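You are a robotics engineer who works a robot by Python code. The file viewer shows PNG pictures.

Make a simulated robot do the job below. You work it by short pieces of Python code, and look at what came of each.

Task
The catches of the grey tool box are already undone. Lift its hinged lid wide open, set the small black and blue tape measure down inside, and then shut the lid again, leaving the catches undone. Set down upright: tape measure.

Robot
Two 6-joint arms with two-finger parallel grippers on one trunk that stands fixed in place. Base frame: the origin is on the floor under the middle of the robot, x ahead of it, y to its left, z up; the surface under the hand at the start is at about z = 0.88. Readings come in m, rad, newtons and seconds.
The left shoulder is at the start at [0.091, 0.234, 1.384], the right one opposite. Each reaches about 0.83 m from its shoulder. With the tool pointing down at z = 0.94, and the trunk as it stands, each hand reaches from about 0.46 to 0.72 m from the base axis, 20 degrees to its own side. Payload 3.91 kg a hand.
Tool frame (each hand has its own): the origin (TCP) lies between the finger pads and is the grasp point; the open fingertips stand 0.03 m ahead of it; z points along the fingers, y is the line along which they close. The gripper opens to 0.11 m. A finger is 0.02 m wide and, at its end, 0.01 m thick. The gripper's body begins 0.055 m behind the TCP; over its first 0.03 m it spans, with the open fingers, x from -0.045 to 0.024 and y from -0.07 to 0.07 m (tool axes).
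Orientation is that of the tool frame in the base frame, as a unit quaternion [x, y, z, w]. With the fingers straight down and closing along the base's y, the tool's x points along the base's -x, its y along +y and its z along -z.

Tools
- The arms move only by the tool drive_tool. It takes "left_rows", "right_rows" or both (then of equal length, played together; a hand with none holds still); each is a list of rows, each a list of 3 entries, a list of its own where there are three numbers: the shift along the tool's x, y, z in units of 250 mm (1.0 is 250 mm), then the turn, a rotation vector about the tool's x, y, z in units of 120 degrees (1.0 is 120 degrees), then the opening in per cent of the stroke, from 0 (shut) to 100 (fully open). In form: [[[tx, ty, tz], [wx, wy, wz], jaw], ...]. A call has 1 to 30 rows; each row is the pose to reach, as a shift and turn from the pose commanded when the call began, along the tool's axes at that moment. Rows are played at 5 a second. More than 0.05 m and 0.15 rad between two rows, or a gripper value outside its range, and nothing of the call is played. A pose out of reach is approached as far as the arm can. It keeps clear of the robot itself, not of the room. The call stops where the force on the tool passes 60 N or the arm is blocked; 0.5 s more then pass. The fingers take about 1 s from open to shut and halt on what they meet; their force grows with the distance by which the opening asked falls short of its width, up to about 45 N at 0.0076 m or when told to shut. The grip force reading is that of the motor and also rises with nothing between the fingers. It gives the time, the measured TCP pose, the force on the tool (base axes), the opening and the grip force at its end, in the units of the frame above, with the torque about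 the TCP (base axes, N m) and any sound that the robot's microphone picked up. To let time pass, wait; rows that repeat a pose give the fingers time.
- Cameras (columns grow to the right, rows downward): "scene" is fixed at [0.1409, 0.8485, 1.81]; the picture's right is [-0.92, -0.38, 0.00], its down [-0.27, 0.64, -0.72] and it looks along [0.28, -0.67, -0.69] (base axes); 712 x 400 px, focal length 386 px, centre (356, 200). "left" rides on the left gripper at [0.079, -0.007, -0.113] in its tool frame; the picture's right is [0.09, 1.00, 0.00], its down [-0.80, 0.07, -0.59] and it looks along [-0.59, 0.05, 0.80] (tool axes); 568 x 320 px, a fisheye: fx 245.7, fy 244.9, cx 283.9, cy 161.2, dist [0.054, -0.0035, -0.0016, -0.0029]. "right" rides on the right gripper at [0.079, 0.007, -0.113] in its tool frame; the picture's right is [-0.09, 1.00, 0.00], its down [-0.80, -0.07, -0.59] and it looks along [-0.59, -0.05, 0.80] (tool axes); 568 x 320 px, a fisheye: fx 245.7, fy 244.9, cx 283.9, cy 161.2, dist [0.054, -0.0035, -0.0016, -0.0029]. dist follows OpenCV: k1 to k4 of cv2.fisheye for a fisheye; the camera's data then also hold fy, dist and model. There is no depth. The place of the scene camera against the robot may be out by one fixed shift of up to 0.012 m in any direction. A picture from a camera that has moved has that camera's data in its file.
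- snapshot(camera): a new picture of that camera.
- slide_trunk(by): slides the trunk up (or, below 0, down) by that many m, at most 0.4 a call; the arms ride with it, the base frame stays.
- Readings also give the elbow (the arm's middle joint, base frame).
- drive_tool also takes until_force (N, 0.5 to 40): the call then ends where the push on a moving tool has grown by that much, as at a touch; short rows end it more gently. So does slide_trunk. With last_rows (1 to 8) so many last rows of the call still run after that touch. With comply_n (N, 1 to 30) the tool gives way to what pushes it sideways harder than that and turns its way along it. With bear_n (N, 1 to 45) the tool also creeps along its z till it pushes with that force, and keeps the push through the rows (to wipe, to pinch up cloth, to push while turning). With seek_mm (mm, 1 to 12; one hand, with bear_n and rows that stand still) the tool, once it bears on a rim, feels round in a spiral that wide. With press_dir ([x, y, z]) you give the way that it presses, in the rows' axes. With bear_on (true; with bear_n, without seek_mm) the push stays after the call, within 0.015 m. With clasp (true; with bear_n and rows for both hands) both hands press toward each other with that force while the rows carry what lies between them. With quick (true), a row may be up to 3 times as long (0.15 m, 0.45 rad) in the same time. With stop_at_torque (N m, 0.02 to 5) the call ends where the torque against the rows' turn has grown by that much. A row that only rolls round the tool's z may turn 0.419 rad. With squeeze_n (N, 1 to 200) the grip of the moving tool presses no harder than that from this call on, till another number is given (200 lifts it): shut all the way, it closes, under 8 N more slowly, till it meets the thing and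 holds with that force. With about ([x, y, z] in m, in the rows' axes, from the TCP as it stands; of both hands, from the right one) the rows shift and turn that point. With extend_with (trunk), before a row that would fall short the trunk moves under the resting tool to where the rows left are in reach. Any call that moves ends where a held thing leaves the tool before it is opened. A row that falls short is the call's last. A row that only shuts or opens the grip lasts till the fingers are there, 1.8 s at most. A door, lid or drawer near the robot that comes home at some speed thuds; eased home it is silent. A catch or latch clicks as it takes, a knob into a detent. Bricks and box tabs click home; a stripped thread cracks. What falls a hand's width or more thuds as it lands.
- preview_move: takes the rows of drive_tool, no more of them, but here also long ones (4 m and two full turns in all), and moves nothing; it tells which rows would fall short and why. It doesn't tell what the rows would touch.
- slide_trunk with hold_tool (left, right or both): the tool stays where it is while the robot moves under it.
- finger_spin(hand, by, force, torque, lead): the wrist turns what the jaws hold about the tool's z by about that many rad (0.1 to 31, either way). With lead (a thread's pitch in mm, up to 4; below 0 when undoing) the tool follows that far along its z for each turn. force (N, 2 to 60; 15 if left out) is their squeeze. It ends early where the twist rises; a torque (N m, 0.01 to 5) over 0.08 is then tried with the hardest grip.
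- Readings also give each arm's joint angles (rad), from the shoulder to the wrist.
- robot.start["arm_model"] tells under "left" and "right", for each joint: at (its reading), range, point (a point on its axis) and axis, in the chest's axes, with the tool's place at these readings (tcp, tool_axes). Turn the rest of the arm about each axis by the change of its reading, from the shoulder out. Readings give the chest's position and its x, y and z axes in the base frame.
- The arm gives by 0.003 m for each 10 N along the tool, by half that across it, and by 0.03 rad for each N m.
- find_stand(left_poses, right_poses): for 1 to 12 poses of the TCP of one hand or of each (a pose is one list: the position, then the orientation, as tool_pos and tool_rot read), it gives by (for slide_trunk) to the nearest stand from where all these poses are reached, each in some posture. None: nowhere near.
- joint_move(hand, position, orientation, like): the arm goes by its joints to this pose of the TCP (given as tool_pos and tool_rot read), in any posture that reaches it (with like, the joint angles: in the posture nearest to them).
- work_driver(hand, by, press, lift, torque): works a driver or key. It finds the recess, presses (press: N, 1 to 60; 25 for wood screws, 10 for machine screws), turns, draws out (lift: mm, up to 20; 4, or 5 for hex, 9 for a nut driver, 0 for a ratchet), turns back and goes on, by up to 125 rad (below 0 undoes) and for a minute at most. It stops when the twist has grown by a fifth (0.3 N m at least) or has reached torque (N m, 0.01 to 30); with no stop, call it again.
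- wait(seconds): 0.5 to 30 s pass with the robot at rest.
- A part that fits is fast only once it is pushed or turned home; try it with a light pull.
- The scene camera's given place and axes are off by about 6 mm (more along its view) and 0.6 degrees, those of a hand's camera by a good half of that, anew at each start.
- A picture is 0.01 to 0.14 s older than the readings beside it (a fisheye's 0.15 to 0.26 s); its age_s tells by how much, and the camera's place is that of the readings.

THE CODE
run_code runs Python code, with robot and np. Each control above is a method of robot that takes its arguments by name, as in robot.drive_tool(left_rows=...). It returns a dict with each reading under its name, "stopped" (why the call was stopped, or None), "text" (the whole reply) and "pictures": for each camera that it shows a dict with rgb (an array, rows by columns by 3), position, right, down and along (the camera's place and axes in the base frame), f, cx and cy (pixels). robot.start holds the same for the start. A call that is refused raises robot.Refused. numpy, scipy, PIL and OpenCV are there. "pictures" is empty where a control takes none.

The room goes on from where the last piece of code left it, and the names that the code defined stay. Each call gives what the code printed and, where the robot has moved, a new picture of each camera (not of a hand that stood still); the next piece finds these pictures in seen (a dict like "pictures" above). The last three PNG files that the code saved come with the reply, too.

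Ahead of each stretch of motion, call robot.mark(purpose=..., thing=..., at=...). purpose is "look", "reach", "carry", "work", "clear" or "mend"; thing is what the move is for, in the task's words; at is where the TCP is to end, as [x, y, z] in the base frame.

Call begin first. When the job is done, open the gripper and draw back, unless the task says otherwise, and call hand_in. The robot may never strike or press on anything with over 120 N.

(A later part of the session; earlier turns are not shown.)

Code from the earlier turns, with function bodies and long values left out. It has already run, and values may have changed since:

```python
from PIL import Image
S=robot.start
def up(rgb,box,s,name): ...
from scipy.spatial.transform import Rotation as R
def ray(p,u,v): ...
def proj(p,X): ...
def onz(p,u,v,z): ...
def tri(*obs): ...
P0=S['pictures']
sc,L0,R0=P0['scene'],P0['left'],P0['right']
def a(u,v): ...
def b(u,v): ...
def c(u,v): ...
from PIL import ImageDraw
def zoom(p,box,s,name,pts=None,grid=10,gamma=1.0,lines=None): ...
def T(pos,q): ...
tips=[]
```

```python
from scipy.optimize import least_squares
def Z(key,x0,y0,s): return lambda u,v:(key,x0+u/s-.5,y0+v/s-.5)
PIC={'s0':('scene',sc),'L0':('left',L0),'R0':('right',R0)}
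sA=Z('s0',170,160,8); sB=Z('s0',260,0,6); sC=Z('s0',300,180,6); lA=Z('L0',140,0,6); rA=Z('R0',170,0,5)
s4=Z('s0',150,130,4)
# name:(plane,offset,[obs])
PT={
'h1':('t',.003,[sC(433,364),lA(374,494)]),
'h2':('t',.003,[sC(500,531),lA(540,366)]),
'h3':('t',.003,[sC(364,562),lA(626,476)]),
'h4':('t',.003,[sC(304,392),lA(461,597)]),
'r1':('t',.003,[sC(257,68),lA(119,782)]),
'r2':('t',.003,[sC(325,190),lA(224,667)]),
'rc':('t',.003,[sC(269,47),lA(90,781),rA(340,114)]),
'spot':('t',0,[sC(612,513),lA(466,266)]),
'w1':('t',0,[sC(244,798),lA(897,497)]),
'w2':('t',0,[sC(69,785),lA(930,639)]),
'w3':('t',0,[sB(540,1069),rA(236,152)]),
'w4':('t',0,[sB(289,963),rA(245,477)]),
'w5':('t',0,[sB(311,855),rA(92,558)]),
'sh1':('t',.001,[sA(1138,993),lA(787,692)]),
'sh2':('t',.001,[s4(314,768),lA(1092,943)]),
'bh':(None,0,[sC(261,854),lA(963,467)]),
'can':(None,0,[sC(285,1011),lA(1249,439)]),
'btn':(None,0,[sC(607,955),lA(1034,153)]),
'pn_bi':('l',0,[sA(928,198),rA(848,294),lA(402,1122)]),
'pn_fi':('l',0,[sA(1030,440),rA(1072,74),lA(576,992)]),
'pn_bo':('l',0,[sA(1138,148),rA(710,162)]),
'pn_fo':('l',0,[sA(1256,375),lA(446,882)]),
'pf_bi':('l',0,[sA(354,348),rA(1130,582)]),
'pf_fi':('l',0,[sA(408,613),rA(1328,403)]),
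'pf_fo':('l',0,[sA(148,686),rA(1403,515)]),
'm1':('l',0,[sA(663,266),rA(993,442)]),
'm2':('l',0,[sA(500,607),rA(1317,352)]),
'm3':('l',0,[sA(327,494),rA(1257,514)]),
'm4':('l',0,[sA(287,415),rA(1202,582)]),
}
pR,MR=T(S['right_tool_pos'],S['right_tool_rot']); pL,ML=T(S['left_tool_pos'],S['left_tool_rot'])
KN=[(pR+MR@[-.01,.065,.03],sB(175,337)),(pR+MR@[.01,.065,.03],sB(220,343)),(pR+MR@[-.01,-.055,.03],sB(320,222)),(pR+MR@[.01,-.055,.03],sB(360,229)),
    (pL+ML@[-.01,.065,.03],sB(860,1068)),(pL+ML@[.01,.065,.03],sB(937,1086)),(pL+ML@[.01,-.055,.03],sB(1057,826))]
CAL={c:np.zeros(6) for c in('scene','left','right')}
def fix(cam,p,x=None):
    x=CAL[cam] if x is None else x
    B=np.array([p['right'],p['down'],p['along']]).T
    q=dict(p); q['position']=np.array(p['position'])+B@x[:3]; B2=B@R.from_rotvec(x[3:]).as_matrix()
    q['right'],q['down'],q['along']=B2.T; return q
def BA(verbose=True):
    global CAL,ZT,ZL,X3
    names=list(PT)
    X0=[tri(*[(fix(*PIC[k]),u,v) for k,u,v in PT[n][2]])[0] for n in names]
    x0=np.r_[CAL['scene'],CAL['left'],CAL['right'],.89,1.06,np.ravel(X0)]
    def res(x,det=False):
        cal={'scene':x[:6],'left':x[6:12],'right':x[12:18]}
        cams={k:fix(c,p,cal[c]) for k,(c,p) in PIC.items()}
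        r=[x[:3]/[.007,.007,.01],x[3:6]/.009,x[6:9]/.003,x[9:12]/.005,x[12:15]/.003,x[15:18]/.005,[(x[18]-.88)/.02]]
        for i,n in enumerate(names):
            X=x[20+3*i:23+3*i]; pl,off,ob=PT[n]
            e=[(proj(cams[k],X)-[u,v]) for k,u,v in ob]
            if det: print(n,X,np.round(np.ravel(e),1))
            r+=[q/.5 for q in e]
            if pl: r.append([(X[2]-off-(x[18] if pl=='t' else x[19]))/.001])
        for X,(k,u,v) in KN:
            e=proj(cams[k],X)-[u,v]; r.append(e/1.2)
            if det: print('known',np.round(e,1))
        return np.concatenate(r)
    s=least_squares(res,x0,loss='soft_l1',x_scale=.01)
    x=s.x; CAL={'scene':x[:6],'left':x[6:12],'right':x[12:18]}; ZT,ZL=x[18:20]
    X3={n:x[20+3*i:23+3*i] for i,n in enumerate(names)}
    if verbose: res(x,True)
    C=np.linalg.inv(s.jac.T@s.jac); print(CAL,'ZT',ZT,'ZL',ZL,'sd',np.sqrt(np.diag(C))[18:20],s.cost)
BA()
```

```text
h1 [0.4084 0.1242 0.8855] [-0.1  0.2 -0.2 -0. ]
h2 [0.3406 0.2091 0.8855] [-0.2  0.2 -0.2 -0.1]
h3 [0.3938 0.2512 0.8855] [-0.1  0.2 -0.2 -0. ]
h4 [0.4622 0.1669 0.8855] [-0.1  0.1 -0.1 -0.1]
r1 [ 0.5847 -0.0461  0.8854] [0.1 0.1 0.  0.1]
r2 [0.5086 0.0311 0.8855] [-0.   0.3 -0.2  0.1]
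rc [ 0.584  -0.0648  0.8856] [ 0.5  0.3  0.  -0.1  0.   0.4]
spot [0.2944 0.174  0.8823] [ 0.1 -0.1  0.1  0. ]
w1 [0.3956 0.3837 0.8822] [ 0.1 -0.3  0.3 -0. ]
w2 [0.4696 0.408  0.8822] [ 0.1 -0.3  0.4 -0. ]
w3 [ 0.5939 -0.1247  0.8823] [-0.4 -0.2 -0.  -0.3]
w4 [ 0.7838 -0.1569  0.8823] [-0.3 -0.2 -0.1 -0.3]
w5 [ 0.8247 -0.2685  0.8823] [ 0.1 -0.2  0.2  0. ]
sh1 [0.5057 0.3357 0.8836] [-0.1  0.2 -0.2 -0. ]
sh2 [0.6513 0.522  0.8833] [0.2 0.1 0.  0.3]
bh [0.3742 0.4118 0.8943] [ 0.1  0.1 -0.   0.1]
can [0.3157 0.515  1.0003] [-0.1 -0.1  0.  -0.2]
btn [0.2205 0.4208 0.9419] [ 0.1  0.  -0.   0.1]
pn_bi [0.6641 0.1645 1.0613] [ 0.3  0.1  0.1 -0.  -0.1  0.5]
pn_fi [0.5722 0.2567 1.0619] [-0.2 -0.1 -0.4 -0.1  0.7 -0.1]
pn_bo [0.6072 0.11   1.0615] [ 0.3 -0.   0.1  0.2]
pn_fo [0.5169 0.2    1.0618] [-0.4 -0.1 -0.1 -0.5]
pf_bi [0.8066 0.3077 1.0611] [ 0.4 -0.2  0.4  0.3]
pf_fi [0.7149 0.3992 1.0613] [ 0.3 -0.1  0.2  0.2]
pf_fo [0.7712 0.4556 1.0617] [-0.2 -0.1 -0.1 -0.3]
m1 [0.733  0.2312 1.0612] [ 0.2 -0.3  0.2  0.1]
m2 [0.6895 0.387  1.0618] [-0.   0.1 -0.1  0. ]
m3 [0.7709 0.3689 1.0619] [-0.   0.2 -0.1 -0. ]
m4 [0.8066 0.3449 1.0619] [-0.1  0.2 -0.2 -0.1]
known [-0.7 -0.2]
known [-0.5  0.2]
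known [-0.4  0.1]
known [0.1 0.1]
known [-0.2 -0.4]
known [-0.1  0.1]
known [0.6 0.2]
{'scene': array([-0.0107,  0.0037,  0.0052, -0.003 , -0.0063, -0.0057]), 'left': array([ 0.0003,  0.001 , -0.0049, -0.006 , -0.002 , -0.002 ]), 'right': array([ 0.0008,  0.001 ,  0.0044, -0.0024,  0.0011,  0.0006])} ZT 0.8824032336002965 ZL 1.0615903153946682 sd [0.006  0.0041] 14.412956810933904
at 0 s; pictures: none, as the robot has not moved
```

```python
scf,L0f,R0f=fix('scene',sc),fix('left',L0),fix('right',R0)
CAMS={'s0':scf,'L0':L0f,'R0':R0f}
C=np.array([.6894,.282,0]); yaw=np.radians(45.1)
U=np.array([np.cos(yaw),np.sin(yaw),0]); W=np.array([np.sin(yaw),-np.cos(yaw),0]); EZ=np.array([0,0,1.])
def Bx(u,w,z): return C+u*U+w*W+z*EZ
def toB(X): d=np.array(X)-C; return np.array([d@U,d@W,d[2]])
def F(o): return (fix(*PIC[o[0]]),o[1],o[2])
def onplane(o,n,P):
    oo,d=ray(*F(o)); return oo+d*((P-oo)@n)/(d@n)
print('bottom front edge',[toB(onz(*F(o),ZT)) for o in(sA(300,1088),sA(700,975),sA(1310,770),lA(550,648),lA(590,680))])
print('tab',[ (toB(X),e) for X,e in (tri(F(sA(884,693)),F(lA(765,966))),tri(F(sA(683,757)),F(lA(856,1050))))])
for w in(-.095,-.10,-.105):
    print('seam',w,[toB(onplane(o,W,Bx(0,w,0))) for o in(sA(200,897),sA(600,780),sA(950,672),sA(1300,570))],[toB(onplane(o,W,Bx(0,w,0))) for o in(lA(560,780),lA(720,930),lA(900,1110))])
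print('handle in mid plane',[toB(onplane(o,W,C)) for o in(sA(455,470),sA(925,345),sA(670,340),sA(670,387),sA(470,400),sA(880,290))])
for z in(1.08,1.09): print('handle R',z,[toB(onz(*F(o),z)) for o in(rA(1075,350),rA(1125,315),rA(985,210),rA(1215,472))])
for z in(1.02,1.04,1.055): print('lid outline R',z,[toB(onz(*F(o),z)) for o in(rA(750,335),rA(900,465),rA(700,90),rA(1350,590),rA(1260,175),rA(1400,370))])
print('table edge',[toB(onz(*F(o),ZT)) for o in(sC(393,0),sC(836,712),rA(232,0),rA(0,385))])
print('wall',[toB(onz(*F(o),ZT)) for o in(rA(1410,388),rA(790,925),lA(1030,1150),lA(1350,965))])
print('base',toB([0,0,0]),'shoulders',toB([.091,.234,1.384]),toB([.091,-.234,1.384]))
print('tape',toB(X3['btn']),'can',toB(X3['can']))
print('grinder hub',toB(tri(F(sB(75,790)),F(rA(315,752)))[0]))
def rect(hu,hw,z): return [Bx(-hu,-hw,z),Bx(hu,-hw,z),Bx(hu,hw,z),Bx(-hu,hw,z),Bx(-hu,-hw,z)]
ln=[rect(.2,.1,1.02),rect(.2,.1,ZT),rect(.19,.09,ZL)]
zoom(scf,(170,160,350,310),8,'a.png',gamma=.7,lines=ln)
zoom(R0f,(270,0,480,160),6,'b.png',gamma=.7,lines=ln)
zoom(L0f,(170,90,330,200),8,'c.png',gamma=.7,lines=ln)
```

```text
bottom front edge [array([ 0.1849, -0.0953,  0.8824]), array([ 0.0487, -0.1013,  0.8824]), array([-0.1812, -0.0969,  0.8824]), array([-0.1899, -0.0923,  0.8824]), array([-0.163 , -0.0949,  0.8824])]
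tab [(array([-0.0332, -0.1113,  1.0126]), [0.0002, 0.0002]), (array([ 0.0336, -0.1117,  1.0125]), [0.001, 0.001])]
seam -0.095 [array([ 0.1866, -0.095 ,  0.9937]), array([ 0.0606, -0.095 ,  0.9923]), array([-0.0575, -0.095 ,  0.9938]), array([-0.183 , -0.095 ,  0.9923])] [array([-0.1594, -0.095 ,  0.9845]), array([-0.0503, -0.095 ,  0.9869]), array([ 0.0883, -0.095 ,  1.0002])]
seam -0.1 [array([ 0.1854, -0.1   ,  0.9996]), array([ 0.0604, -0.1   ,  0.9982]), array([-0.0569, -0.1   ,  0.9997]), array([-0.1815, -0.1   ,  0.9982])] [array([-0.1619, -0.1   ,  0.9936]), array([-0.0545, -0.1   ,  0.996 ]), array([ 0.082 , -0.1   ,  1.0091])]
seam -0.105 [array([ 0.1842, -0.105 ,  1.0055]), array([ 0.0601, -0.105 ,  1.0041]), array([-0.0563, -0.105 ,  1.0056]), array([-0.18  , -0.105 ,  1.0041])] [array([-0.1643, -0.105 ,  1.0028]), array([-0.0586, -0.105 ,  1.0051]), array([ 0.0757, -0.105 ,  1.018 ])]
handle in mid plane [array([0.079 , 0.    , 1.0544]), array([-0.0814,  0.    ,  1.0537]), array([ 0.0013, -0.    ,  1.0864]), array([ 0.0051, -0.    ,  1.0657]), array([0.0675, 0.    , 1.0833]), array([-0.0697, -0.    ,  1.0841])]
handle R 1.08 [array([-0.0197,  0.0138,  1.08  ]), array([-0.0154, -0.0121,  1.08  ]), array([-0.0911,  0.0019,  1.08  ]), array([0.0727, 0.0015, 1.08  ])]
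handle R 1.09 [array([-0.0246,  0.0147,  1.09  ]), array([-0.0203, -0.0107,  1.09  ]), array([-0.0945,  0.0029,  1.09  ]), array([0.0659, 0.0025, 1.09  ])]
lid outline R 1.02 [array([-0.108 ,  0.1097,  1.02  ]), array([-0.0105,  0.1074,  1.02  ]), array([-0.1978,  0.0434,  1.02  ]), array([ 0.2329, -0.0253,  1.02  ]), array([ 0.0106, -0.1145,  1.02  ]), array([ 0.1448, -0.1168,  1.02  ])]
lid outline R 1.04 [array([-0.1135,  0.1077,  1.04  ]), array([-0.0195,  0.1054,  1.04  ]), array([-0.2   ,  0.0438,  1.04  ]), array([ 0.215 , -0.0224,  1.04  ]), array([ 0.0008, -0.1083,  1.04  ]), array([ 0.1301, -0.1106,  1.04  ])]
lid outline R 1.055 [array([-0.1176,  0.1061,  1.055 ]), array([-0.0263,  0.104 ,  1.055 ]), array([-0.2017,  0.0441,  1.055 ]), array([ 0.2016, -0.0202,  1.055 ]), array([-0.0066, -0.1037,  1.055 ]), array([ 0.1191, -0.1059,  1.055 ])]
table edge [array([-0.405 ,  0.1868,  0.8824]), array([-0.3988, -0.3411,  0.8824]), array([-0.4046,  0.1538,  0.8824]), array([-0.4003,  0.4185,  0.8824])]
wall [array([ 0.2619, -0.1588,  0.8824]), array([0.2614, 0.4204, 0.8824]), array([ 0.2534, -0.0713,  0.8824]), array([ 0.2571, -0.3092,  0.8824])]
base [-0.6864 -0.2893  0.    ] shoulders [-0.4564 -0.39    1.384 ] [-0.7879 -0.0596  1.384 ]
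tape [-0.2327 -0.4302  0.9419] can [-0.0987 -0.4292  1.0003]
grinder hub [-0.1338  0.4252  1.0135]
at 0 s; pictures: a.png, b.png, c.png
```

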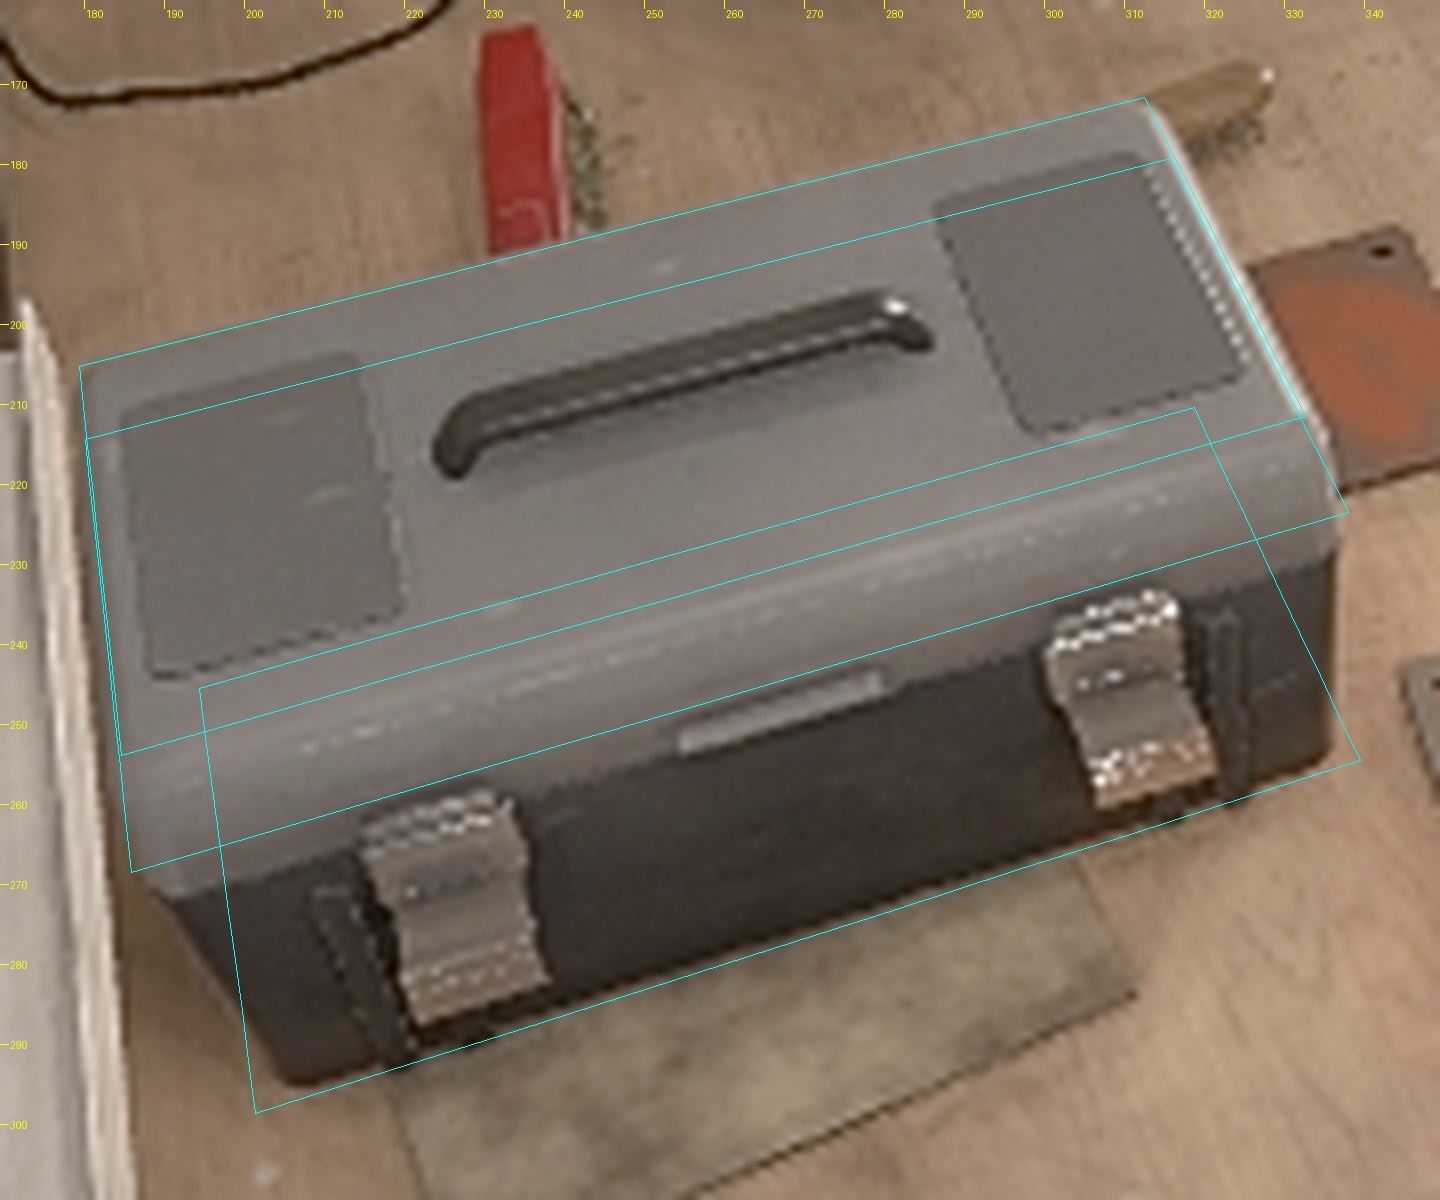

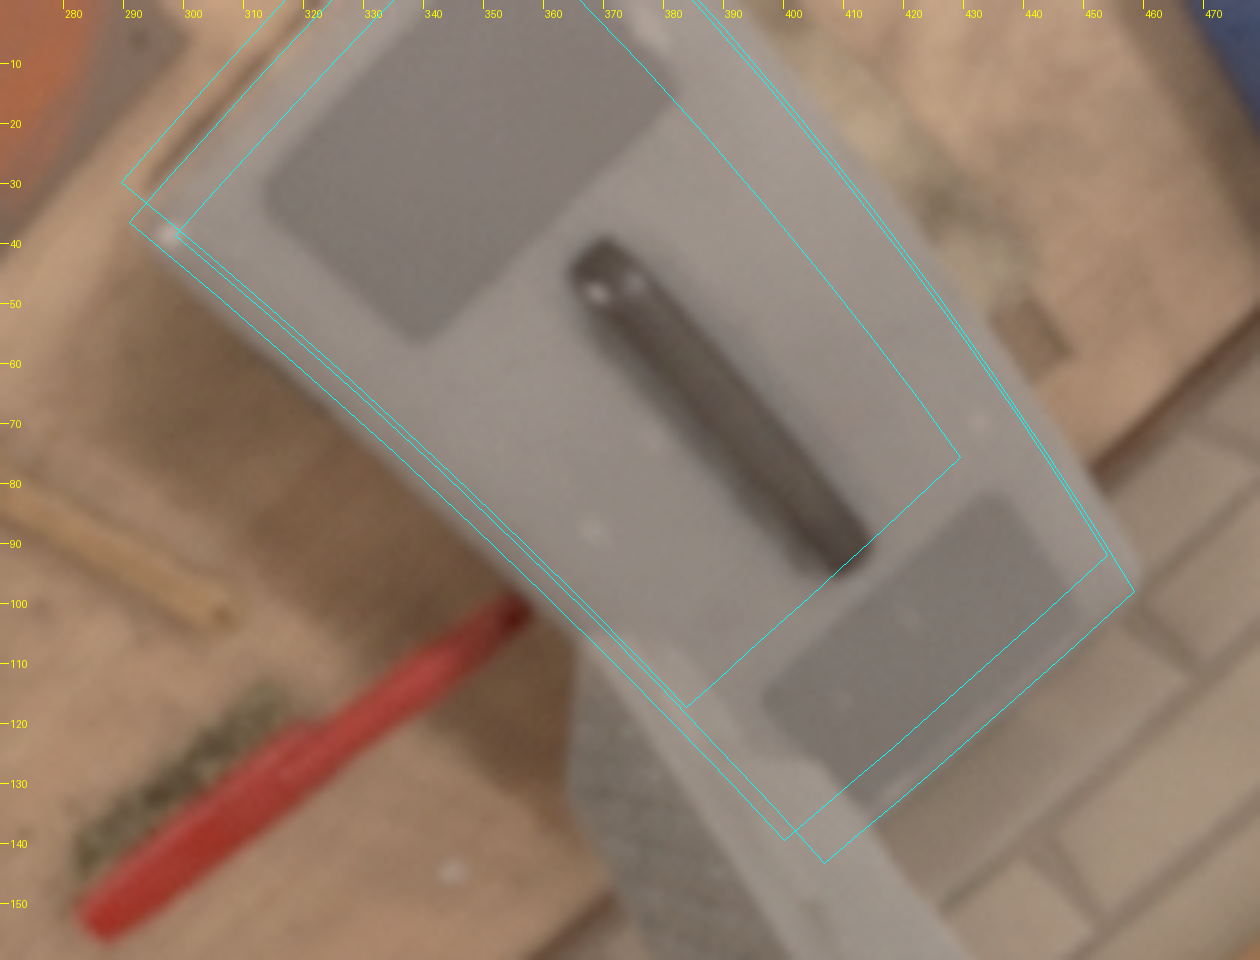

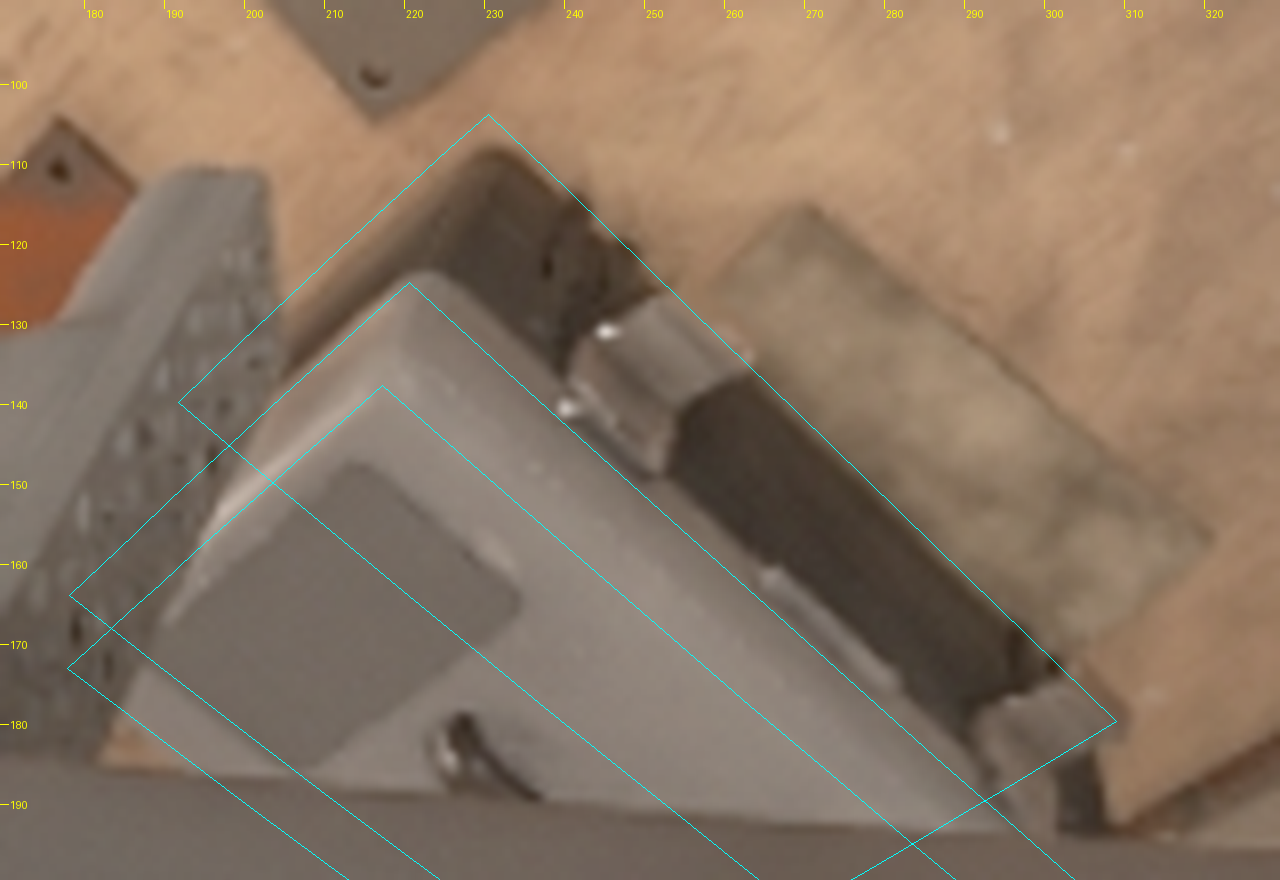

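```python
AM=S['arm_model']; CH=np.array(S['chest position']); CA=np.array(S['chest axes']).T
IDX=[0,1,3,4,5,6]
def fk(h,q,dz=0):
    m=AM[h]; Rm=np.eye(3); t=np.zeros(3); pts=[]
    for i in range(7):
        p=np.array(m['point'][i]); pts.append(Rm@p+t)
        if i==2: continue
        ax=np.array(m['axis'][i]); ax=ax/np.linalg.norm(ax)
        Ri=R.from_rotvec(ax*(q[i]-m['at'][i])).as_matrix()
        t=t+Rm@(p-Ri@p); Rm=Rm@Ri
    tcp=Rm@m['tcp']+t; M=Rm@np.array(m['tool_axes']).T
    w=lambda p:CA@p+CH+[0,0,dz]
    return w(tcp),CA@M,[w(p) for p in pts]
def ik(h,p,M,q0,dz=0):
    rg=np.array(AM[h]['range'])[IDX]; q=np.array(q0,float)
    def r(x):
        q[IDX]=x; a,B,_=fk(h,q,dz); return np.r_[(a-p),.2*R.from_matrix(B@M.T).as_rotvec()]
    s=least_squares(r,np.clip(q[IDX],rg[:,0]+1e-4,rg[:,1]-1e-4),bounds=(rg[:,0],rg[:,1]))
    q[IDX]=s.x; return q.copy(),float(np.linalg.norm(s.fun))
def allik(h,p,M,dz=0,n=30):
    rg=np.array(AM[h]['range']); out=[]; rs=np.random.RandomState(0)
    for _ in range(n):
        q,e=ik(h,p,M,rg[:,0]+rs.rand(7)*(rg[:,1]-rg[:,0]),dz)
        if e<1e-3 and all(np.abs(q-o).max()>.05 for o in out): out.append(q)
    return out
def Mzx(z,x):
    z=np.array(z,float); z/=np.linalg.norm(z); x=np.array(x,float); x-=z*(x@z); x/=np.linalg.norm(x); return np.array([x,np.cross(z,x),z]).T
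HW,HZ=.108,1.006
def lidaxes(th):
    t=np.radians(th); return -W*np.cos(t)+EZ*np.sin(t), W*np.sin(t)+EZ*np.cos(t)   # radial out, normal
def lidpt(th,u,r,n):
    er,en=lidaxes(th); return Bx(u,HW,HZ)+r*er+n*en
for h in('left','right'): print(fk(h,S[h+'_joint angles'])[0],S[h+'_tool_pos'])
print('right on the lid end')
for sg in(-1,1):
  for th in(22,60,100):
    er,en=lidaxes(th); p=lidpt(th,-.19,.16,.0275); M=Mzx(U,sg*er)
    print(sg,th,p,[(np.round(q,2),toB(fk('right',q)[2][3]).round(2)) for q in allik('right',p,M,n=14)])
print('left at the tab')
for th in(0,22):
    z=W*.707-EZ*.707; p=lidpt(th,0,.213,-.005)-.03*z; M=Mzx(z,-W)
    print(th,p,[(np.round(q,2),toB(fk('left',q)[2][3]).round(2)) for q in allik('left',p,M,n=14)])
print('left tape / inside')
for p,az in(([.228,.437,.94],240),([.228,.437,.94],60),(Bx(-.05,0,.945),225),(Bx(-.05,0,.945),135)):
    M=Mzx(-EZ,[np.cos(np.radians(az)),np.sin(np.radians(az)),0])
    print(p,az,[(np.round(q,2),toB(fk('left',q)[2][3]).round(2)) for q in allik('left',np.array(p),M,n=14)])
```

```text
[0.2444 0.3528 1.4591] [0.2485, 0.3557, 1.4574]
[0.6173 0.0504 1.461 ] [0.6227, 0.052, 1.4583]
right on the lid end
-1 22 [0.534  0.1686 1.0914] []
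-1 60 [0.592  0.1108 1.1583] []
-1 100 [0.6706 0.0325 1.1588] [(array([ 0.51, -0.2 ,  0.  ,  1.4 , -2.14,  0.69,  2.26]), array([-0.61,  0.  ,  1.09])), (array([ 0.51, -0.2 ,  0.  ,  1.4 ,  1.  , -0.69, -0.88]), array([-0.61,  0.  ,  1.09]))]
1 22 [0.534  0.1686 1.0914] []
1 60 [0.592  0.1108 1.1583] []
1 100 [0.6706 0.0325 1.1588] [(array([ 0.51, -0.2 ,  0.  ,  1.4 , -2.14,  0.69, -0.88]), array([-0.61,  0.  ,  1.09])), (array([ 0.51, -0.2 ,  0.  ,  1.39,  1.01, -0.69,  2.26]), array([-0.61,  0.  ,  1.09]))]
left at the tab
0 [0.6    0.3711 1.0222] [(array([ 0.35,  0.64,  0.  ,  1.34, -1.92,  1.2 ,  2.24]), array([-0.22, -0.45,  1.13])), (array([ 0.35,  0.64,  0.  ,  1.34,  1.22, -1.2 , -0.9 ]), array([-0.22, -0.45,  1.13]))]
22 [0.6097 0.3615 1.1024] [(array([ 0.43,  0.71,  0.  ,  1.47, -1.91,  1.32,  2.43]), array([-0.2 , -0.44,  1.15])), (array([ 0.43,  0.71,  0.  ,  1.47,  1.23, -1.31, -0.72]), array([-0.2 , -0.44,  1.15]))]
left tape / inside
[0.228, 0.437, 0.94] 240 [(array([-0.52,  0.89,  0.  ,  2.09, -2.35,  1.42, -1.82]), array([-0.37, -0.68,  1.19])), (array([-0.52,  0.89,  0.  ,  2.09,  0.79, -1.42,  1.32]), array([-0.37, -0.68,  1.19]))]
[0.228, 0.437, 0.94] 60 [(array([-0.52,  0.89,  0.  ,  2.09, -2.35,  1.42,  1.32]), array([-0.37, -0.68,  1.19])), (array([-0.52,  0.89,  0.  ,  2.09,  0.79, -1.42, -1.82]), array([-0.37, -0.68,  1.19]))]
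[0.6541 0.2466 0.945 ] 225 [(array([ 0.84,  0.16,  0.  ,  0.71,  0.19, -1.53,  0.84]), array([-0.24, -0.21,  1.17]))]
[0.6541 0.2466 0.945 ] 135 [(array([ 0.84,  0.16,  0.  ,  0.71,  0.19, -1.53, -0.73]), array([-0.24, -0.21,  1.17]))]
at 0 s; pictures: none, as the robot has not moved
```

```python
qR0=np.array(S['right_joint angles']); qL0=np.array(S['left_joint angles'])
for dz in(0,-.1,-.2):
  for psi in(0,20,35):
    for r in(.13,.16):
      out=[]
      for th,u in((22,-.26),(22,-.19),(60,-.19),(100,-.19)):
        er,en=lidaxes(th); ps=np.radians(psi); z=U*np.cos(ps)+er*np.sin(ps); p=lidpt(th,-.19,r,.0275)+z*(u+.19); M=Mzx(z,-er)
        q,e=ik('right',p,M,[.5,-.2,0,1.4,1,-.7,-.9],dz); out.append(f'{np.round(q[IDX],2)} {e:.3f}')
      print(dz,psi,r,' | '.join(out))
print()
for dz in(0,-.1,-.2):
  for u,w in((-.05,0),(-.1,0),(-.1,-.02),(0,-.02)):
    out=[]
    for z in(.945,1.08):
      M=Mzx(-EZ,-U); q,e=ik('left',Bx(u,w,z),M,[.84,.16,0,.71,-2.8,1.5,-2.3],dz); out.append(f'{np.round(q[IDX],2)} {e:.3f}')
    print(dz,u,w,' | '.join(out))
```

```text
0 0 0.13 [ 0.08 -0.4   1.55  1.2  -0.91 -2.74] 0.049 | [ 0.3  -0.4   1.25  1.29 -0.76 -2.84] 0.051 | [ 0.34 -0.4   1.46  0.95 -0.73 -1.76] 0.014 | [ 0.48 -0.21  1.33  1.1  -0.65 -1.01] 0.000
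0 0 0.16 [ 0.08 -0.4   1.55  1.23 -0.98 -2.75] 0.071 | [ 0.31 -0.4   1.24  1.32 -0.82 -2.86] 0.073 | [ 0.37 -0.4   1.51  0.92 -0.8  -1.69] 0.028 | [ 0.51 -0.2   1.4   1.   -0.69 -0.88] 0.000
0 20 0.13 [ 0.17 -0.34  1.43  1.37 -1.02 -2.83] 0.000 | [ 0.32 -0.4   1.21  1.39 -0.92 -2.91] 0.004 | [ 0.39 -0.33  1.24  1.65 -0.79 -2.35] 0.000 | [ 0.48 -0.22  1.11  2.03 -0.6  -1.92] 0.000
0 20 0.16 [ 0.13 -0.4   1.47  1.31 -1.07 -2.82] 0.008 | [ 0.35 -0.4   1.18  1.41 -0.98 -2.93] 0.026 | [ 0.36 -0.39  1.34  1.51 -0.79 -2.23] 0.000 | [ 0.49 -0.22  1.2   1.89 -0.56 -1.76] 0.000
0 35 0.13 [ 0.37 -0.21  1.13  1.65 -1.21 -2.99] 0.000 | [ 0.46 -0.31  1.02  1.58 -1.12 -3.  ] 0.005 | [ 0.52 -0.26  0.93  2.09 -1.04 -2.71] 0.000 | [ 0.57 -0.22  0.8   2.58 -0.88 -2.44] 0.000
0 35 0.16 [ 0.31 -0.28  1.23  1.56 -1.21 -2.94] 0.000 | [ 0.42 -0.38  1.08  1.52 -1.12 -3.  ] 0.000 | [ 0.48 -0.31  1.07  1.98 -0.99 -2.61] 0.000 | [ 0.56 -0.22  0.94  2.51 -0.79 -2.34] 0.000
-0.1 0 0.13 [ 0.2  -0.4   1.81  0.95 -1.09 -2.31] 0.066 | [ 0.4  -0.4   1.52  0.98 -0.93 -2.36] 0.069 | [ 0.48 -0.4   1.65  0.7  -0.91 -1.39] 0.022 | [ 0.57 -0.21  1.54  0.79 -0.79 -0.61] 0.000
-0.1 0 0.16 [ 0.22 -0.4   1.82  0.97 -1.15 -2.29] 0.088 | [ 0.42 -0.4   1.52  1.   -0.99 -2.36] 0.091 | [ 0.53 -0.4   1.69  0.67 -0.98 -1.32] 0.033 | [ 0.63 -0.19  1.58  0.75 -0.83 -0.51] 0.000
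-0.1 20 0.13 [ 0.22 -0.4   1.7   1.14 -1.11 -2.48] 0.005 | [ 0.41 -0.4   1.44  1.2  -1.02 -2.55] 0.024 | [ 0.44 -0.38  1.51  1.29 -0.78 -1.91] 0.000 | [ 0.51 -0.25  1.4   1.5  -0.52 -1.33] 0.000
-0.1 20 0.16 [ 0.24 -0.4   1.7   1.17 -1.17 -2.47] 0.027 | [ 0.44 -0.4   1.42  1.23 -1.07 -2.55] 0.046 | [ 0.46 -0.4   1.56  1.22 -0.82 -1.82] 0.008 | [ 0.55 -0.24  1.45  1.36 -0.51 -1.15] 0.000
-0.1 35 0.13 [ 0.38 -0.25  1.46  1.48 -1.2  -2.63] 0.000 | [ 0.47 -0.37  1.32  1.4  -1.12 -2.68] 0.000 | [ 0.51 -0.31  1.28  1.82 -0.89 -2.33] 0.000 | [ 0.54 -0.26  1.2   2.28 -0.6  -2.09] 0.000
-0.1 35 0.16 [ 0.33 -0.34  1.53  1.39 -1.22 -2.59] 0.000 | [ 0.47 -0.4   1.34  1.37 -1.16 -2.66] 0.013 | [ 0.5  -0.36  1.37  1.71 -0.87 -2.23] 0.000 | [ 0.56 -0.26  1.27  2.18 -0.54 -1.97] 0.000
-0.2 0 0.13 [ 0.43 -0.4   2.    0.72 -1.28 -1.9 ] 0.069 | [ 0.59 -0.4   1.7   0.72 -1.1  -1.95] 0.072 | [ 0.67 -0.4   1.77  0.49 -1.07 -1.07] 0.018 | [ 0.74 -0.18  1.66  0.63 -0.95 -0.31] 0.000
-0.2 0 0.16 [ 0.47 -0.4   2.01  0.74 -1.35 -1.86] 0.089 | [ 0.63 -0.4   1.71  0.74 -1.16 -1.92] 0.092 | [ 0.74 -0.4   1.79  0.47 -1.13 -1.  ] 0.025 | [ 0.81 -0.15  1.66  0.62 -0.98 -0.24] 0.000
-0.2 20 0.13 [ 0.38 -0.4   1.88  0.99 -1.19 -2.13] 0.011 | [ 0.56 -0.4   1.62  1.02 -1.09 -2.19] 0.030 | [ 0.58 -0.39  1.67  1.   -0.82 -1.5 ] 0.000 | [ 0.64 -0.25  1.57  1.01 -0.55 -0.75] 0.000
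-0.2 20 0.16 [ 0.42 -0.4   1.88  1.   -1.25 -2.11] 0.032 | [ 0.6  -0.4   1.61  1.04 -1.14 -2.17] 0.050 | [ 0.63 -0.4   1.7   0.94 -0.86 -1.42] 0.008 | [ 0.69 -0.22  1.6   0.91 -0.57 -0.61] 0.000
-0.2 35 0.13 [ 0.48 -0.27  1.67  1.35 -1.2  -2.3 ] 0.000 | [ 0.57 -0.4   1.52  1.24 -1.13 -2.36] 0.000 | [ 0.61 -0.33  1.49  1.56 -0.8  -1.96] 0.000 | [ 0.62 -0.28  1.43  1.83 -0.42 -1.59] 0.000
-0.2 35 0.16 [ 0.45 -0.36  1.73  1.24 -1.23 -2.27] 0.000 | [ 0.61 -0.4   1.51  1.25 -1.18 -2.34] 0.020 | [ 0.63 -0.37  1.55  1.45 -0.79 -1.86] 0.000 | [ 0.66 -0.26  1.46  1.67 -0.38 -1.4 ] 0.000

0 -0.05 0 [ 0.85  0.19  0.68 -2.86  1.52 -2.32] 0.014 | [ 0.89  0.23  1.06 -2.86  1.93 -2.24] 0.005
0 -0.1 0 [ 0.71  0.14  0.96 -2.86  1.66 -2.26] 0.023 | [ 0.79  0.17  1.26 -2.86  2.01 -2.17] 0.014
0 -0.1 -0.02 [ 0.65  0.16  1.06 -2.86  1.7  -2.26] 0.021 | [ 0.74  0.19  1.34 -2.86  2.01 -2.18] 0.018
0 0 -0.02 [ 0.99  0.25  0.34 -2.86  1.35 -2.42] 0.004 | [ 0.95  0.31  0.89 -2.85  1.84 -2.32] 0.000
-0.1 -0.05 0 [ 0.86  0.22  1.   -2.86  1.84 -2.25] 0.008 | [ 1.04  0.28  1.05 -2.81  2.01 -2.22] 0.032
-0.1 -0.1 0 [ 0.76  0.16  1.21 -2.86  1.95 -2.19] 0.015 | [ 0.9   0.22  1.31 -2.78  2.01 -2.13] 0.059
-0.1 -0.1 -0.02 [ 0.71  0.18  1.3  -2.86  1.99 -2.19] 0.012 | [ 0.83  0.27  1.43 -2.7   2.01 -2.1 ] 0.066
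-0.1 0 -0.02 [ 0.93  0.29  0.81 -2.86  1.75 -2.34] 0.000 | [ 1.08  0.36  0.93 -2.8   2.01 -2.3 ] 0.010
-0.2 -0.05 0 [ 0.97  0.25  1.09 -2.84  2.01 -2.22] 0.017 | [ 1.53  0.31  0.32 -2.86  2.01 -2.33] 0.057
-0.2 -0.1 0 [ 0.86  0.19  1.29 -2.85  2.01 -2.15] 0.043 | [ 1.02  0.34  1.35 -2.53  2.01 -2.02] 0.096
-0.2 -0.1 -0.02 [ 0.8   0.23  1.4  -2.79  2.01 -2.14] 0.050 | [ 0.92  0.43  1.53 -2.36  2.01 -1.94] 0.101
-0.2 0 -0.02 [ 1.02  0.34  0.97 -2.82  1.99 -2.3 ] 0.000 | [ 1.44  0.39  0.48 -2.84  2.01 -2.39] 0.035
at 0 s; pictures: none, as the robot has not moved
```

```python
# shelf and bin
print('shelf front lip (scene ray at several u)')
for o in(('s0',173,198),('s0',190,398)):
    print([toB(onplane(o,U,Bx(u,0,0))).round(3) for u in(.10,.13,.16)])
print('shelf back',[toB(onplane(o,U,Bx(.25,0,0))).round(3) for o in(('s0',118,218),('s0',108,398))])
print('bin',toB(tri(F(('s0',284.5,332.5)),F(lA(1235,745)))[0]))
beta=np.radians(40); zL=W*np.cos(beta)-EZ*np.sin(beta); MLtab=Mzx(zL,-W)
tipup=np.array([-.01,0,.03])     # upper edge of the fingertips, tool axes
pIn=Bx(0,-.107,.990)-MLtab@tipup; pPre=pIn-.08*zL
qPre,e=ik('left',pPre,MLtab,[.35,.64,0,1.34,1.22,-1.2,-.9]); print(pPre,qPre,e)
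for t in np.linspace(0,1,11):
    p,M,pts=fk('left',qL0*(1-t)+qPre*t); 
    print(round(t,1),'tcp',toB(p).round(2),'z',np.round([M[:,2]@U,M[:,2]@W,M[2,2]],2),'wrist',toB(pts[5]).round(2),'elbow',toB(pts[3]).round(2),'off',np.linalg.norm(np.cross(p-pL,(pPre-pL)/np.linalg.norm(pPre-pL))).round(2))
from scipy.spatial.transform import Slerp
from scipy.interpolate import PchipInterpolator
CUR={'left':(pL,ML),'right':(pR,MR)}; JAW={'left':100.,'right':100.}; LAST=S
def upd(r):
    global LAST; LAST=r
    for h in CUR:
        if h+'_tool_pos' in r: CUR[h]=T(r[h+'_tool_pos'],r[h+'_tool_rot'])
    return r
def rows_of(h,poses):
    p0,M0=CUR[h]
    return [[list(map(float,M0.T@(p-p0)/.25)),list(map(float,R.from_matrix(M0.T@M).as_rotvec()/np.radians(120))),float(np.clip(j,0,100))] for p,M,j in poses]
def path(h,wps,n,ease=True,ts=None):
    """smooth path through waypoints (p,M,jaw) in n rows"""
    P=[CUR[h][0]]+[w[0] for w in wps]; Ms=[CUR[h][1]]+[w[1] for w in wps]; J=[JAW[h]]+[w[2] for w in wps]
    Rs=R.from_matrix(Ms)
    if ts is None:
        d=[max(np.linalg.norm(P[i+1]-P[i])/.05,(Rs[i].inv()*Rs[i+1]).magnitude()/.15,1e-3) for i in range(len(wps))]
        ts=np.r_[0,np.cumsum(d)]/sum(d)
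    s=np.arange(1,n+1)/n
    if ease: s=.5*s+.5*(3*s**2-2*s**3)
    s=np.clip(s,0,1)
    pp=PchipInterpolator(ts,np.array(P))(s); mm=Slerp(ts,Rs)(s).as_matrix(); jj=np.interp(s,ts,J)
    return list(zip(pp,mm,jj))
def check(h,poses,show=2,dz=None):
    q=np.array(LAST[h+'_joint angles']); p0,M0=CUR[h]; mx=[0,0]
    dz=LAST['chest position'][2]-CH[2] if dz is None else dz
    for i,(p,M,j) in enumerate(poses):
        mx=[max(mx[0],np.linalg.norm(p-p0)),max(mx[1],R.from_matrix(M0.T@M).magnitude())]; p0,M0=p,M
        q,e=ik(h,p,M,q,dz)
        if show and(i%show==0 or i==len(poses)-1 or e>2e-3):
            pts=fk(h,q,dz)[2]; print(i,'tcp',toB(p).round(3),'q',np.round(q[IDX],2),'e %.3f'%e,'wr',toB(pts[5]).round(2),'el',toB(pts[3]).round(2))
    print('max step',np.round(mx,3))
def rpose(th,back=0,psi=32,r=.13,u=-.195,n=.0275):
    er,en=lidaxes(th); ps=np.radians(psi); z=U*np.cos(ps)+er*np.sin(ps)
    return lidpt(th,u,r,n)-back*z,Mzx(z,er)
pS,MS=rpose(22,.075)
Mmid=Slerp([0,1],R.from_matrix([MR,MS]))(.6).as_matrix()
Rp=path('right',[(Bx(-.27,.06,1.21),Mmid,100),(pS,MS,90)],20)
check('right',Rp)
print(robot.preview_move(right_rows=rows_of('right',Rp))['text'])
```

```text
shelf front lip (scene ray at several u)
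[array([ 0.1  , -0.398,  1.49 ]), array([ 0.13 , -0.247,  1.367]), array([ 0.16 , -0.096,  1.244])]
[array([ 0.1  , -0.639,  1.495]), array([ 0.13 , -0.582,  1.373]), array([ 0.16 , -0.526,  1.252])]
shelf back [array([ 0.25 , -0.158,  1.279]), array([ 0.25 , -0.499,  1.28 ])]
bin [ 0.016  -0.3464  1.0019]
[0.5494 0.4215 1.053 ] [ 0.1898  0.8512  0.      1.4495  1.5261 -1.1054 -0.9614] 3.5723443907942635e-10
0.0 tcp [-0.26 -0.37  1.46] z [ 0.  0. -1.] wrist [-0.26 -0.37  1.65] elbow [-0.3  -0.64  1.57] off 0.0
0.1 tcp [-0.28 -0.29  1.47] z [-0.32  0.36 -0.88] wrist [-0.22 -0.36  1.64] elbow [-0.26 -0.63  1.54] off 0.07
0.2 tcp [-0.28 -0.24  1.52] z [-0.54  0.65 -0.54] wrist [-0.18 -0.36  1.62] elbow [-0.23 -0.63  1.51] off 0.14
0.3 tcp [-0.24 -0.2   1.57] z [-0.57  0.82 -0.09] wrist [-0.13 -0.36  1.59] elbow [-0.2  -0.61  1.47] off 0.2
0.4 tcp [-0.16 -0.19  1.61] z [-0.36  0.88  0.3 ] wrist [-0.09 -0.36  1.55] elbow [-0.18 -0.6   1.43] off 0.25
0.5 tcp [-0.05 -0.19  1.6 ] z [0.   0.87 0.5 ] wrist [-0.05 -0.35  1.51] elbow [-0.17 -0.59  1.38] off 0.3
0.6 tcp [ 0.05 -0.2   1.53] z [0.38 0.82 0.43] wrist [-0.02 -0.35  1.45] elbow [-0.16 -0.58  1.34] off 0.33
0.7 tcp [ 0.12 -0.2   1.42] z [0.62 0.77 0.15] wrist [-0.   -0.35  1.39] elbow [-0.17 -0.57  1.29] off 0.3
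0.8 tcp [ 0.13 -0.21  1.28] z [ 0.63  0.74 -0.22] wrist [ 0.01 -0.35  1.32] elbow [-0.18 -0.55  1.24] off 0.23
0.9 tcp [ 0.09 -0.2   1.15] z [ 0.39  0.75 -0.53] wrist [ 0.01 -0.35  1.25] elbow [-0.2  -0.54  1.2 ] off 0.12
1.0 tcp [-0.   -0.2   1.05] z [ 0.    0.77 -0.64] wrist [-0.   -0.34  1.18] elbow [-0.22 -0.53  1.16] off 0.0
0 tcp [-0.214  0.111  1.446] q [ 2.06 -0.08  0.03  0.48 -1.96  0.52] e 0.007 wr [-0.21  0.12  1.64] el [-0.47  0.03  1.54]
1 tcp [-0.22   0.107  1.43 ] q [ 2.03 -0.08  0.03  0.52 -1.95  0.54] e 0.019 wr [-0.21  0.13  1.62] el [-0.47  0.04  1.54]
2 tcp [-0.226  0.102  1.412] q [ 2.   -0.08  0.03  0.58 -1.94  0.55] e 0.033 wr [-0.21  0.14  1.61] el [-0.47  0.04  1.53]
3 tcp [-0.232  0.096  1.392] q [ 1.96 -0.07  0.03  0.63 -1.92  0.57] e 0.049 wr [-0.21  0.15  1.59] el [-0.47  0.05  1.52]
4 tcp [-0.238  0.09   1.37 ] q [ 1.92 -0.07  0.03  0.69 -1.9   0.57] e 0.065 wr [-0.2   0.17  1.56] el [-0.47  0.06  1.5 ]
5 tcp [-0.245  0.084  1.347] q [ 1.86 -0.07  0.03  0.76 -1.87  0.56] e 0.082 wr [-0.2   0.18  1.53] el [-0.46  0.07  1.49]
6 tcp [-0.251  0.078  1.323] q [ 1.8  -0.06  0.03  0.84 -1.84  0.54] e 0.097 wr [-0.2  0.2  1.5] el [-0.46  0.08  1.47]
7 tcp [-0.257  0.073  1.298] q [ 1.74 -0.05  0.03  0.92 -1.8   0.5 ] e 0.112 wr [-0.21  0.22  1.46] el [-0.47  0.09  1.45]
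8 tcp [-0.262  0.068  1.274] q [ 1.66 -0.04  0.03  1.01 -1.76  0.44] e 0.124 wr [-0.21  0.24  1.41] el [-0.47  0.1   1.42]
9 tcp [-0.266  0.064  1.249] q [ 1.57 -0.03  0.03  1.12 -1.72  0.35] e 0.133 wr [-0.22  0.25  1.36] el [-0.47  0.11  1.39]
10 tcp [-0.269  0.061  1.225] q [ 1.48 -0.02  0.03  1.24 -1.69  0.25] e 0.138 wr [-0.24  0.27  1.31] el [-0.48  0.12  1.36]
11 tcp [-0.271  0.059  1.201] q [ 1.38 -0.02  0.03  1.36 -1.65  0.13] e 0.139 wr [-0.25  0.28  1.25] el [-0.49  0.12  1.33]
12 tcp [-0.271  0.057  1.178] q [ 1.28 -0.02  0.03  1.5  -1.62  0.01] e 0.136 wr [-0.27  0.27  1.19] el [-0.5   0.12  1.29]
13 tcp [-0.271  0.053  1.157] q [ 1.19 -0.03  0.03  1.62 -1.6  -0.1 ] e 0.130 wr [-0.29  0.27  1.13] el [-0.51  0.12  1.26]
14 tcp [-0.269  0.049  1.137] q [ 1.11 -0.05  0.03  1.74 -1.58 -0.21] e 0.121 wr [-0.31  0.25  1.09] el [-0.52  0.11  1.24]
15 tcp [-0.267  0.046  1.118] q [ 1.04 -0.07  0.03  1.84 -1.56 -0.3 ] e 0.111 wr [-0.32  0.23  1.05] el [-0.53  0.1   1.21]
16 tcp [-0.265  0.042  1.102] q [ 0.98 -0.09  0.03  1.92 -1.55 -0.38] e 0.100 wr [-0.34  0.21  1.02] el [-0.53  0.09  1.2 ]
17 tcp [-0.263  0.039  1.087] q [ 0.93 -0.11  0.03  2.   -1.55 -0.43] e 0.089 wr [-0.35  0.19  0.99] el [-0.54  0.08  1.18]
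18 tcp [-0.26   0.037  1.075] q [ 0.9  -0.13  0.03  2.05 -1.54 -0.48] e 0.078 wr [-0.35  0.18  0.97] el [-0.54  0.08  1.17]
19 tcp [-0.259  0.035  1.065] q [ 0.87 -0.14  0.03  2.09 -1.54 -0.51] e 0.070 wr [-0.36  0.17  0.96] el [-0.54  0.07  1.16]
max step [0.026 0.115]
right hand would fall short: row 1, 2, 3, 4, 5, 6, 7, 8, 9, 10, 11, 12, 13, 14, 15, 16, 17, 18, 19, 20 (row 1: joint 3, 5 at its end (1 is at the shoulder); short by 0.013 m and 0.052 rad; the last pose is in reach with the trunk moved by 0.05 m; with extend_with the robot looks for a place from which the rows are in reach)
at 0 s; pictures: scene
```

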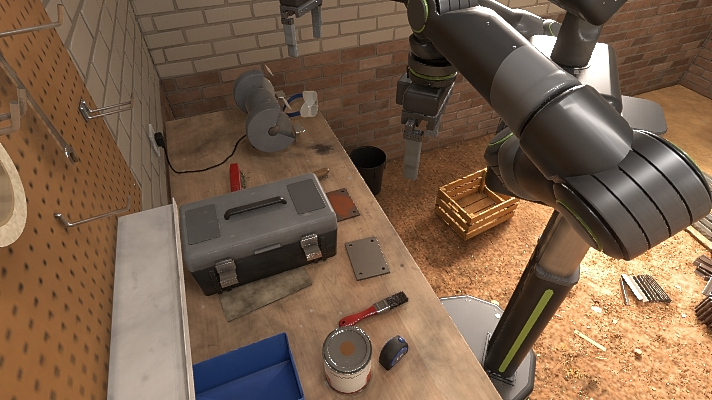

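```python
def PQ(p,M): return list(map(float,p))+list(map(float,R.from_matrix(M).as_quat()))
def azv(a): return np.array([np.cos(np.radians(a)),np.sin(np.radians(a)),0])
def Mlean(az,lean): l=np.radians(lean); return Mzx(-EZ*np.cos(l)+azv(az)*np.sin(l),azv(az))
for psi in(32,40,48):
  for r in(.13,.15):
    ps=[rpose(22,.075,psi,r),rpose(22,0,psi,r),rpose(60,0,psi,r),rpose(105,0,psi,r)]
    fs=robot.find_stand(right_poses=[PQ(*x) for x in ps])
    print(psi,r,fs['text'][:120].replace('\n',' '),[np.round(ik('right',*x,[.4,-.2,0,1.2,1.6,-1.1,.2])[0][IDX],2) for x in ps])
for dz in(0,.05):
  for lean in(15,20,25):
    for u in(-.04,-.09):
      out=[]
      for z in(.94,1.10):
        q,e=ik('left',Bx(u,0,z),Mlean(-45,lean),[.84,.16,0,.71,-2.7,1.5,-.7],dz); out.append(f'{np.round(q[IDX],2)} {e:.3f}')
      print(dz,lean,u,' | '.join(out))
    q,e=ik('left',np.array([.228,.437,.94]),Mlean(60,lean),[-.52,.89,0,2.09,-2.35,1.42,1.32],dz); print('  tape',np.round(q[IDX],2),round(e,3),toB(fk('left',q,dz)[2][3]))
```

```text
32 0.13 by: -0.4 [array([ 0.31, -0.22,  1.22,  1.6 , -1.18,  0.2 ]), array([ 0.42, -0.33,  1.07,  1.56, -1.09,  0.14]), array([ 0.47, -0.27,  1.03,  2.  , -0.98,  0.51]), array([ 0.54, -0.22,  0.89,  2.53, -0.78,  0.83])]
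32 0.15 by: -0.5 [array([ 0.27, -0.27,  1.29,  1.54, -1.18,  0.23]), array([ 0.38, -0.37,  1.13,  1.49, -1.08,  0.17]), array([ 0.44, -0.31,  1.12,  1.92, -0.95,  0.58]), array([ 0.53, -0.21,  0.96,  2.48, -0.72,  0.9 ])]
40 0.13 by: -0.4 [array([ 0.43, -0.17,  1.02,  1.73, -1.3 ,  0.09]), array([ 0.52, -0.28,  0.91,  1.67, -1.21,  0.05]), array([ 0.57, -0.24,  0.82,  2.18, -1.15,  0.35]), array([ 0.62, -0.22,  0.68,  2.75, -0.99,  0.64])]
40 0.15 by: -0.4 [array([ 0.39, -0.21,  1.1 ,  1.67, -1.29,  0.13]), array([ 0.48, -0.32,  0.98,  1.61, -1.2 ,  0.09]), array([ 0.53, -0.27,  0.93,  2.12, -1.1 ,  0.41]), array([ 0.6 , -0.22,  0.78,  2.72, -0.92,  0.69])]
48 0.13 by: -0.3 [array([ 0.59, -0.13,  0.75,  1.83, -1.45, -0.04]), array([ 0.65, -0.25,  0.69,  1.77, -1.35, -0.07]), array([ 0.71, -0.22,  0.53,  2.33, -1.37,  0.18]), array([ 0.69, -0.22,  0.5 ,  2.86, -1.18,  0.55])]
48 0.15 by: -0.4 [array([ 0.53, -0.17,  0.86,  1.78, -1.42,  0.01]), array([ 0.6 , -0.28,  0.79,  1.72, -1.33, -0.01]), array([ 0.65, -0.25,  0.7 ,  2.27, -1.3 ,  0.26]), array([ 0.68, -0.22,  0.58,  2.86, -1.12,  0.57])]
0 15 -0.04 [ 0.72  0.23  0.87 -2.72  1.4  -0.78] 0.000 | [ 0.81  0.31  1.23 -2.65  1.83 -0.62] 0.000
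0 15 -0.09 [ 0.59  0.16  1.12 -2.8   1.5  -0.7 ] 0.000 | [ 0.73  0.23  1.44 -2.7   1.92 -0.55] 0.000
  tape [-0.56  0.73  2.19 -2.76  1.44  1.34] 0.0 [-0.4169 -0.6681  1.1574]
0 20 -0.04 [ 0.67  0.24  0.93 -2.65  1.35 -0.8 ] 0.000 | [ 0.77  0.33  1.28 -2.57  1.76 -0.61] 0.000
0 20 -0.09 [ 0.56  0.17  1.16 -2.73  1.44 -0.72] 0.000 | [ 0.69  0.26  1.48 -2.63  1.86 -0.53] 0.000
  tape [-0.58  0.68  2.21 -2.86  1.43  1.32] 0.004 [-0.432  -0.6648  1.1506]
0 25 -0.04 [ 0.63  0.26  0.97 -2.57  1.3  -0.82] 0.000 | [ 0.73  0.35  1.33 -2.5   1.7  -0.6 ] 0.000
0 25 -0.09 [ 0.52  0.19  1.2  -2.65  1.38 -0.74] 0.000 | [ 0.65  0.28  1.52 -2.56  1.78 -0.52] 0.000
  tape [-0.59  0.71  2.21 -2.86  1.4   1.34] 0.019 [-0.429  -0.6712  1.1585]
0.05 15 -0.04 [ 0.75  0.21  0.63 -2.72  1.21 -0.85] 0.000 | [ 0.76  0.28  1.16 -2.68  1.71 -0.67] 0.000
0.05 15 -0.09 [ 0.6   0.14  0.94 -2.8   1.33 -0.76] 0.000 | [ 0.67  0.2   1.37 -2.74  1.81 -0.6 ] 0.000
  tape [-0.54  0.59  2.04 -2.85  1.35  1.21] 0.0 [-0.4464 -0.6431  1.1766]
0.05 20 -0.04 [ 0.7   0.22  0.7  -2.64  1.17 -0.88] 0.000 | [ 0.72  0.3   1.21 -2.61  1.65 -0.66] 0.000
0.05 20 -0.09 [ 0.56  0.16  0.99 -2.73  1.28 -0.78] 0.000 | [ 0.63  0.23  1.41 -2.67  1.74 -0.59] 0.000
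  tape [-0.56  0.6   2.05 -2.86  1.3   1.23] 0.014 [-0.4477 -0.6489  1.182 ]
0.05 25 -0.04 [ 0.66  0.24  0.75 -2.55  1.13 -0.92] 0.000 | [ 0.68  0.32  1.25 -2.53  1.59 -0.66] 0.000
0.05 25 -0.09 [ 0.52  0.17  1.02 -2.65  1.22 -0.81] 0.000 | [ 0.59  0.25  1.45 -2.6   1.67 -0.59] 0.000
  tape [-0.57  0.62  2.05 -2.86  1.26  1.24] 0.029 [-0.4468 -0.6551  1.1883]
at 0 s; pictures: scene
```

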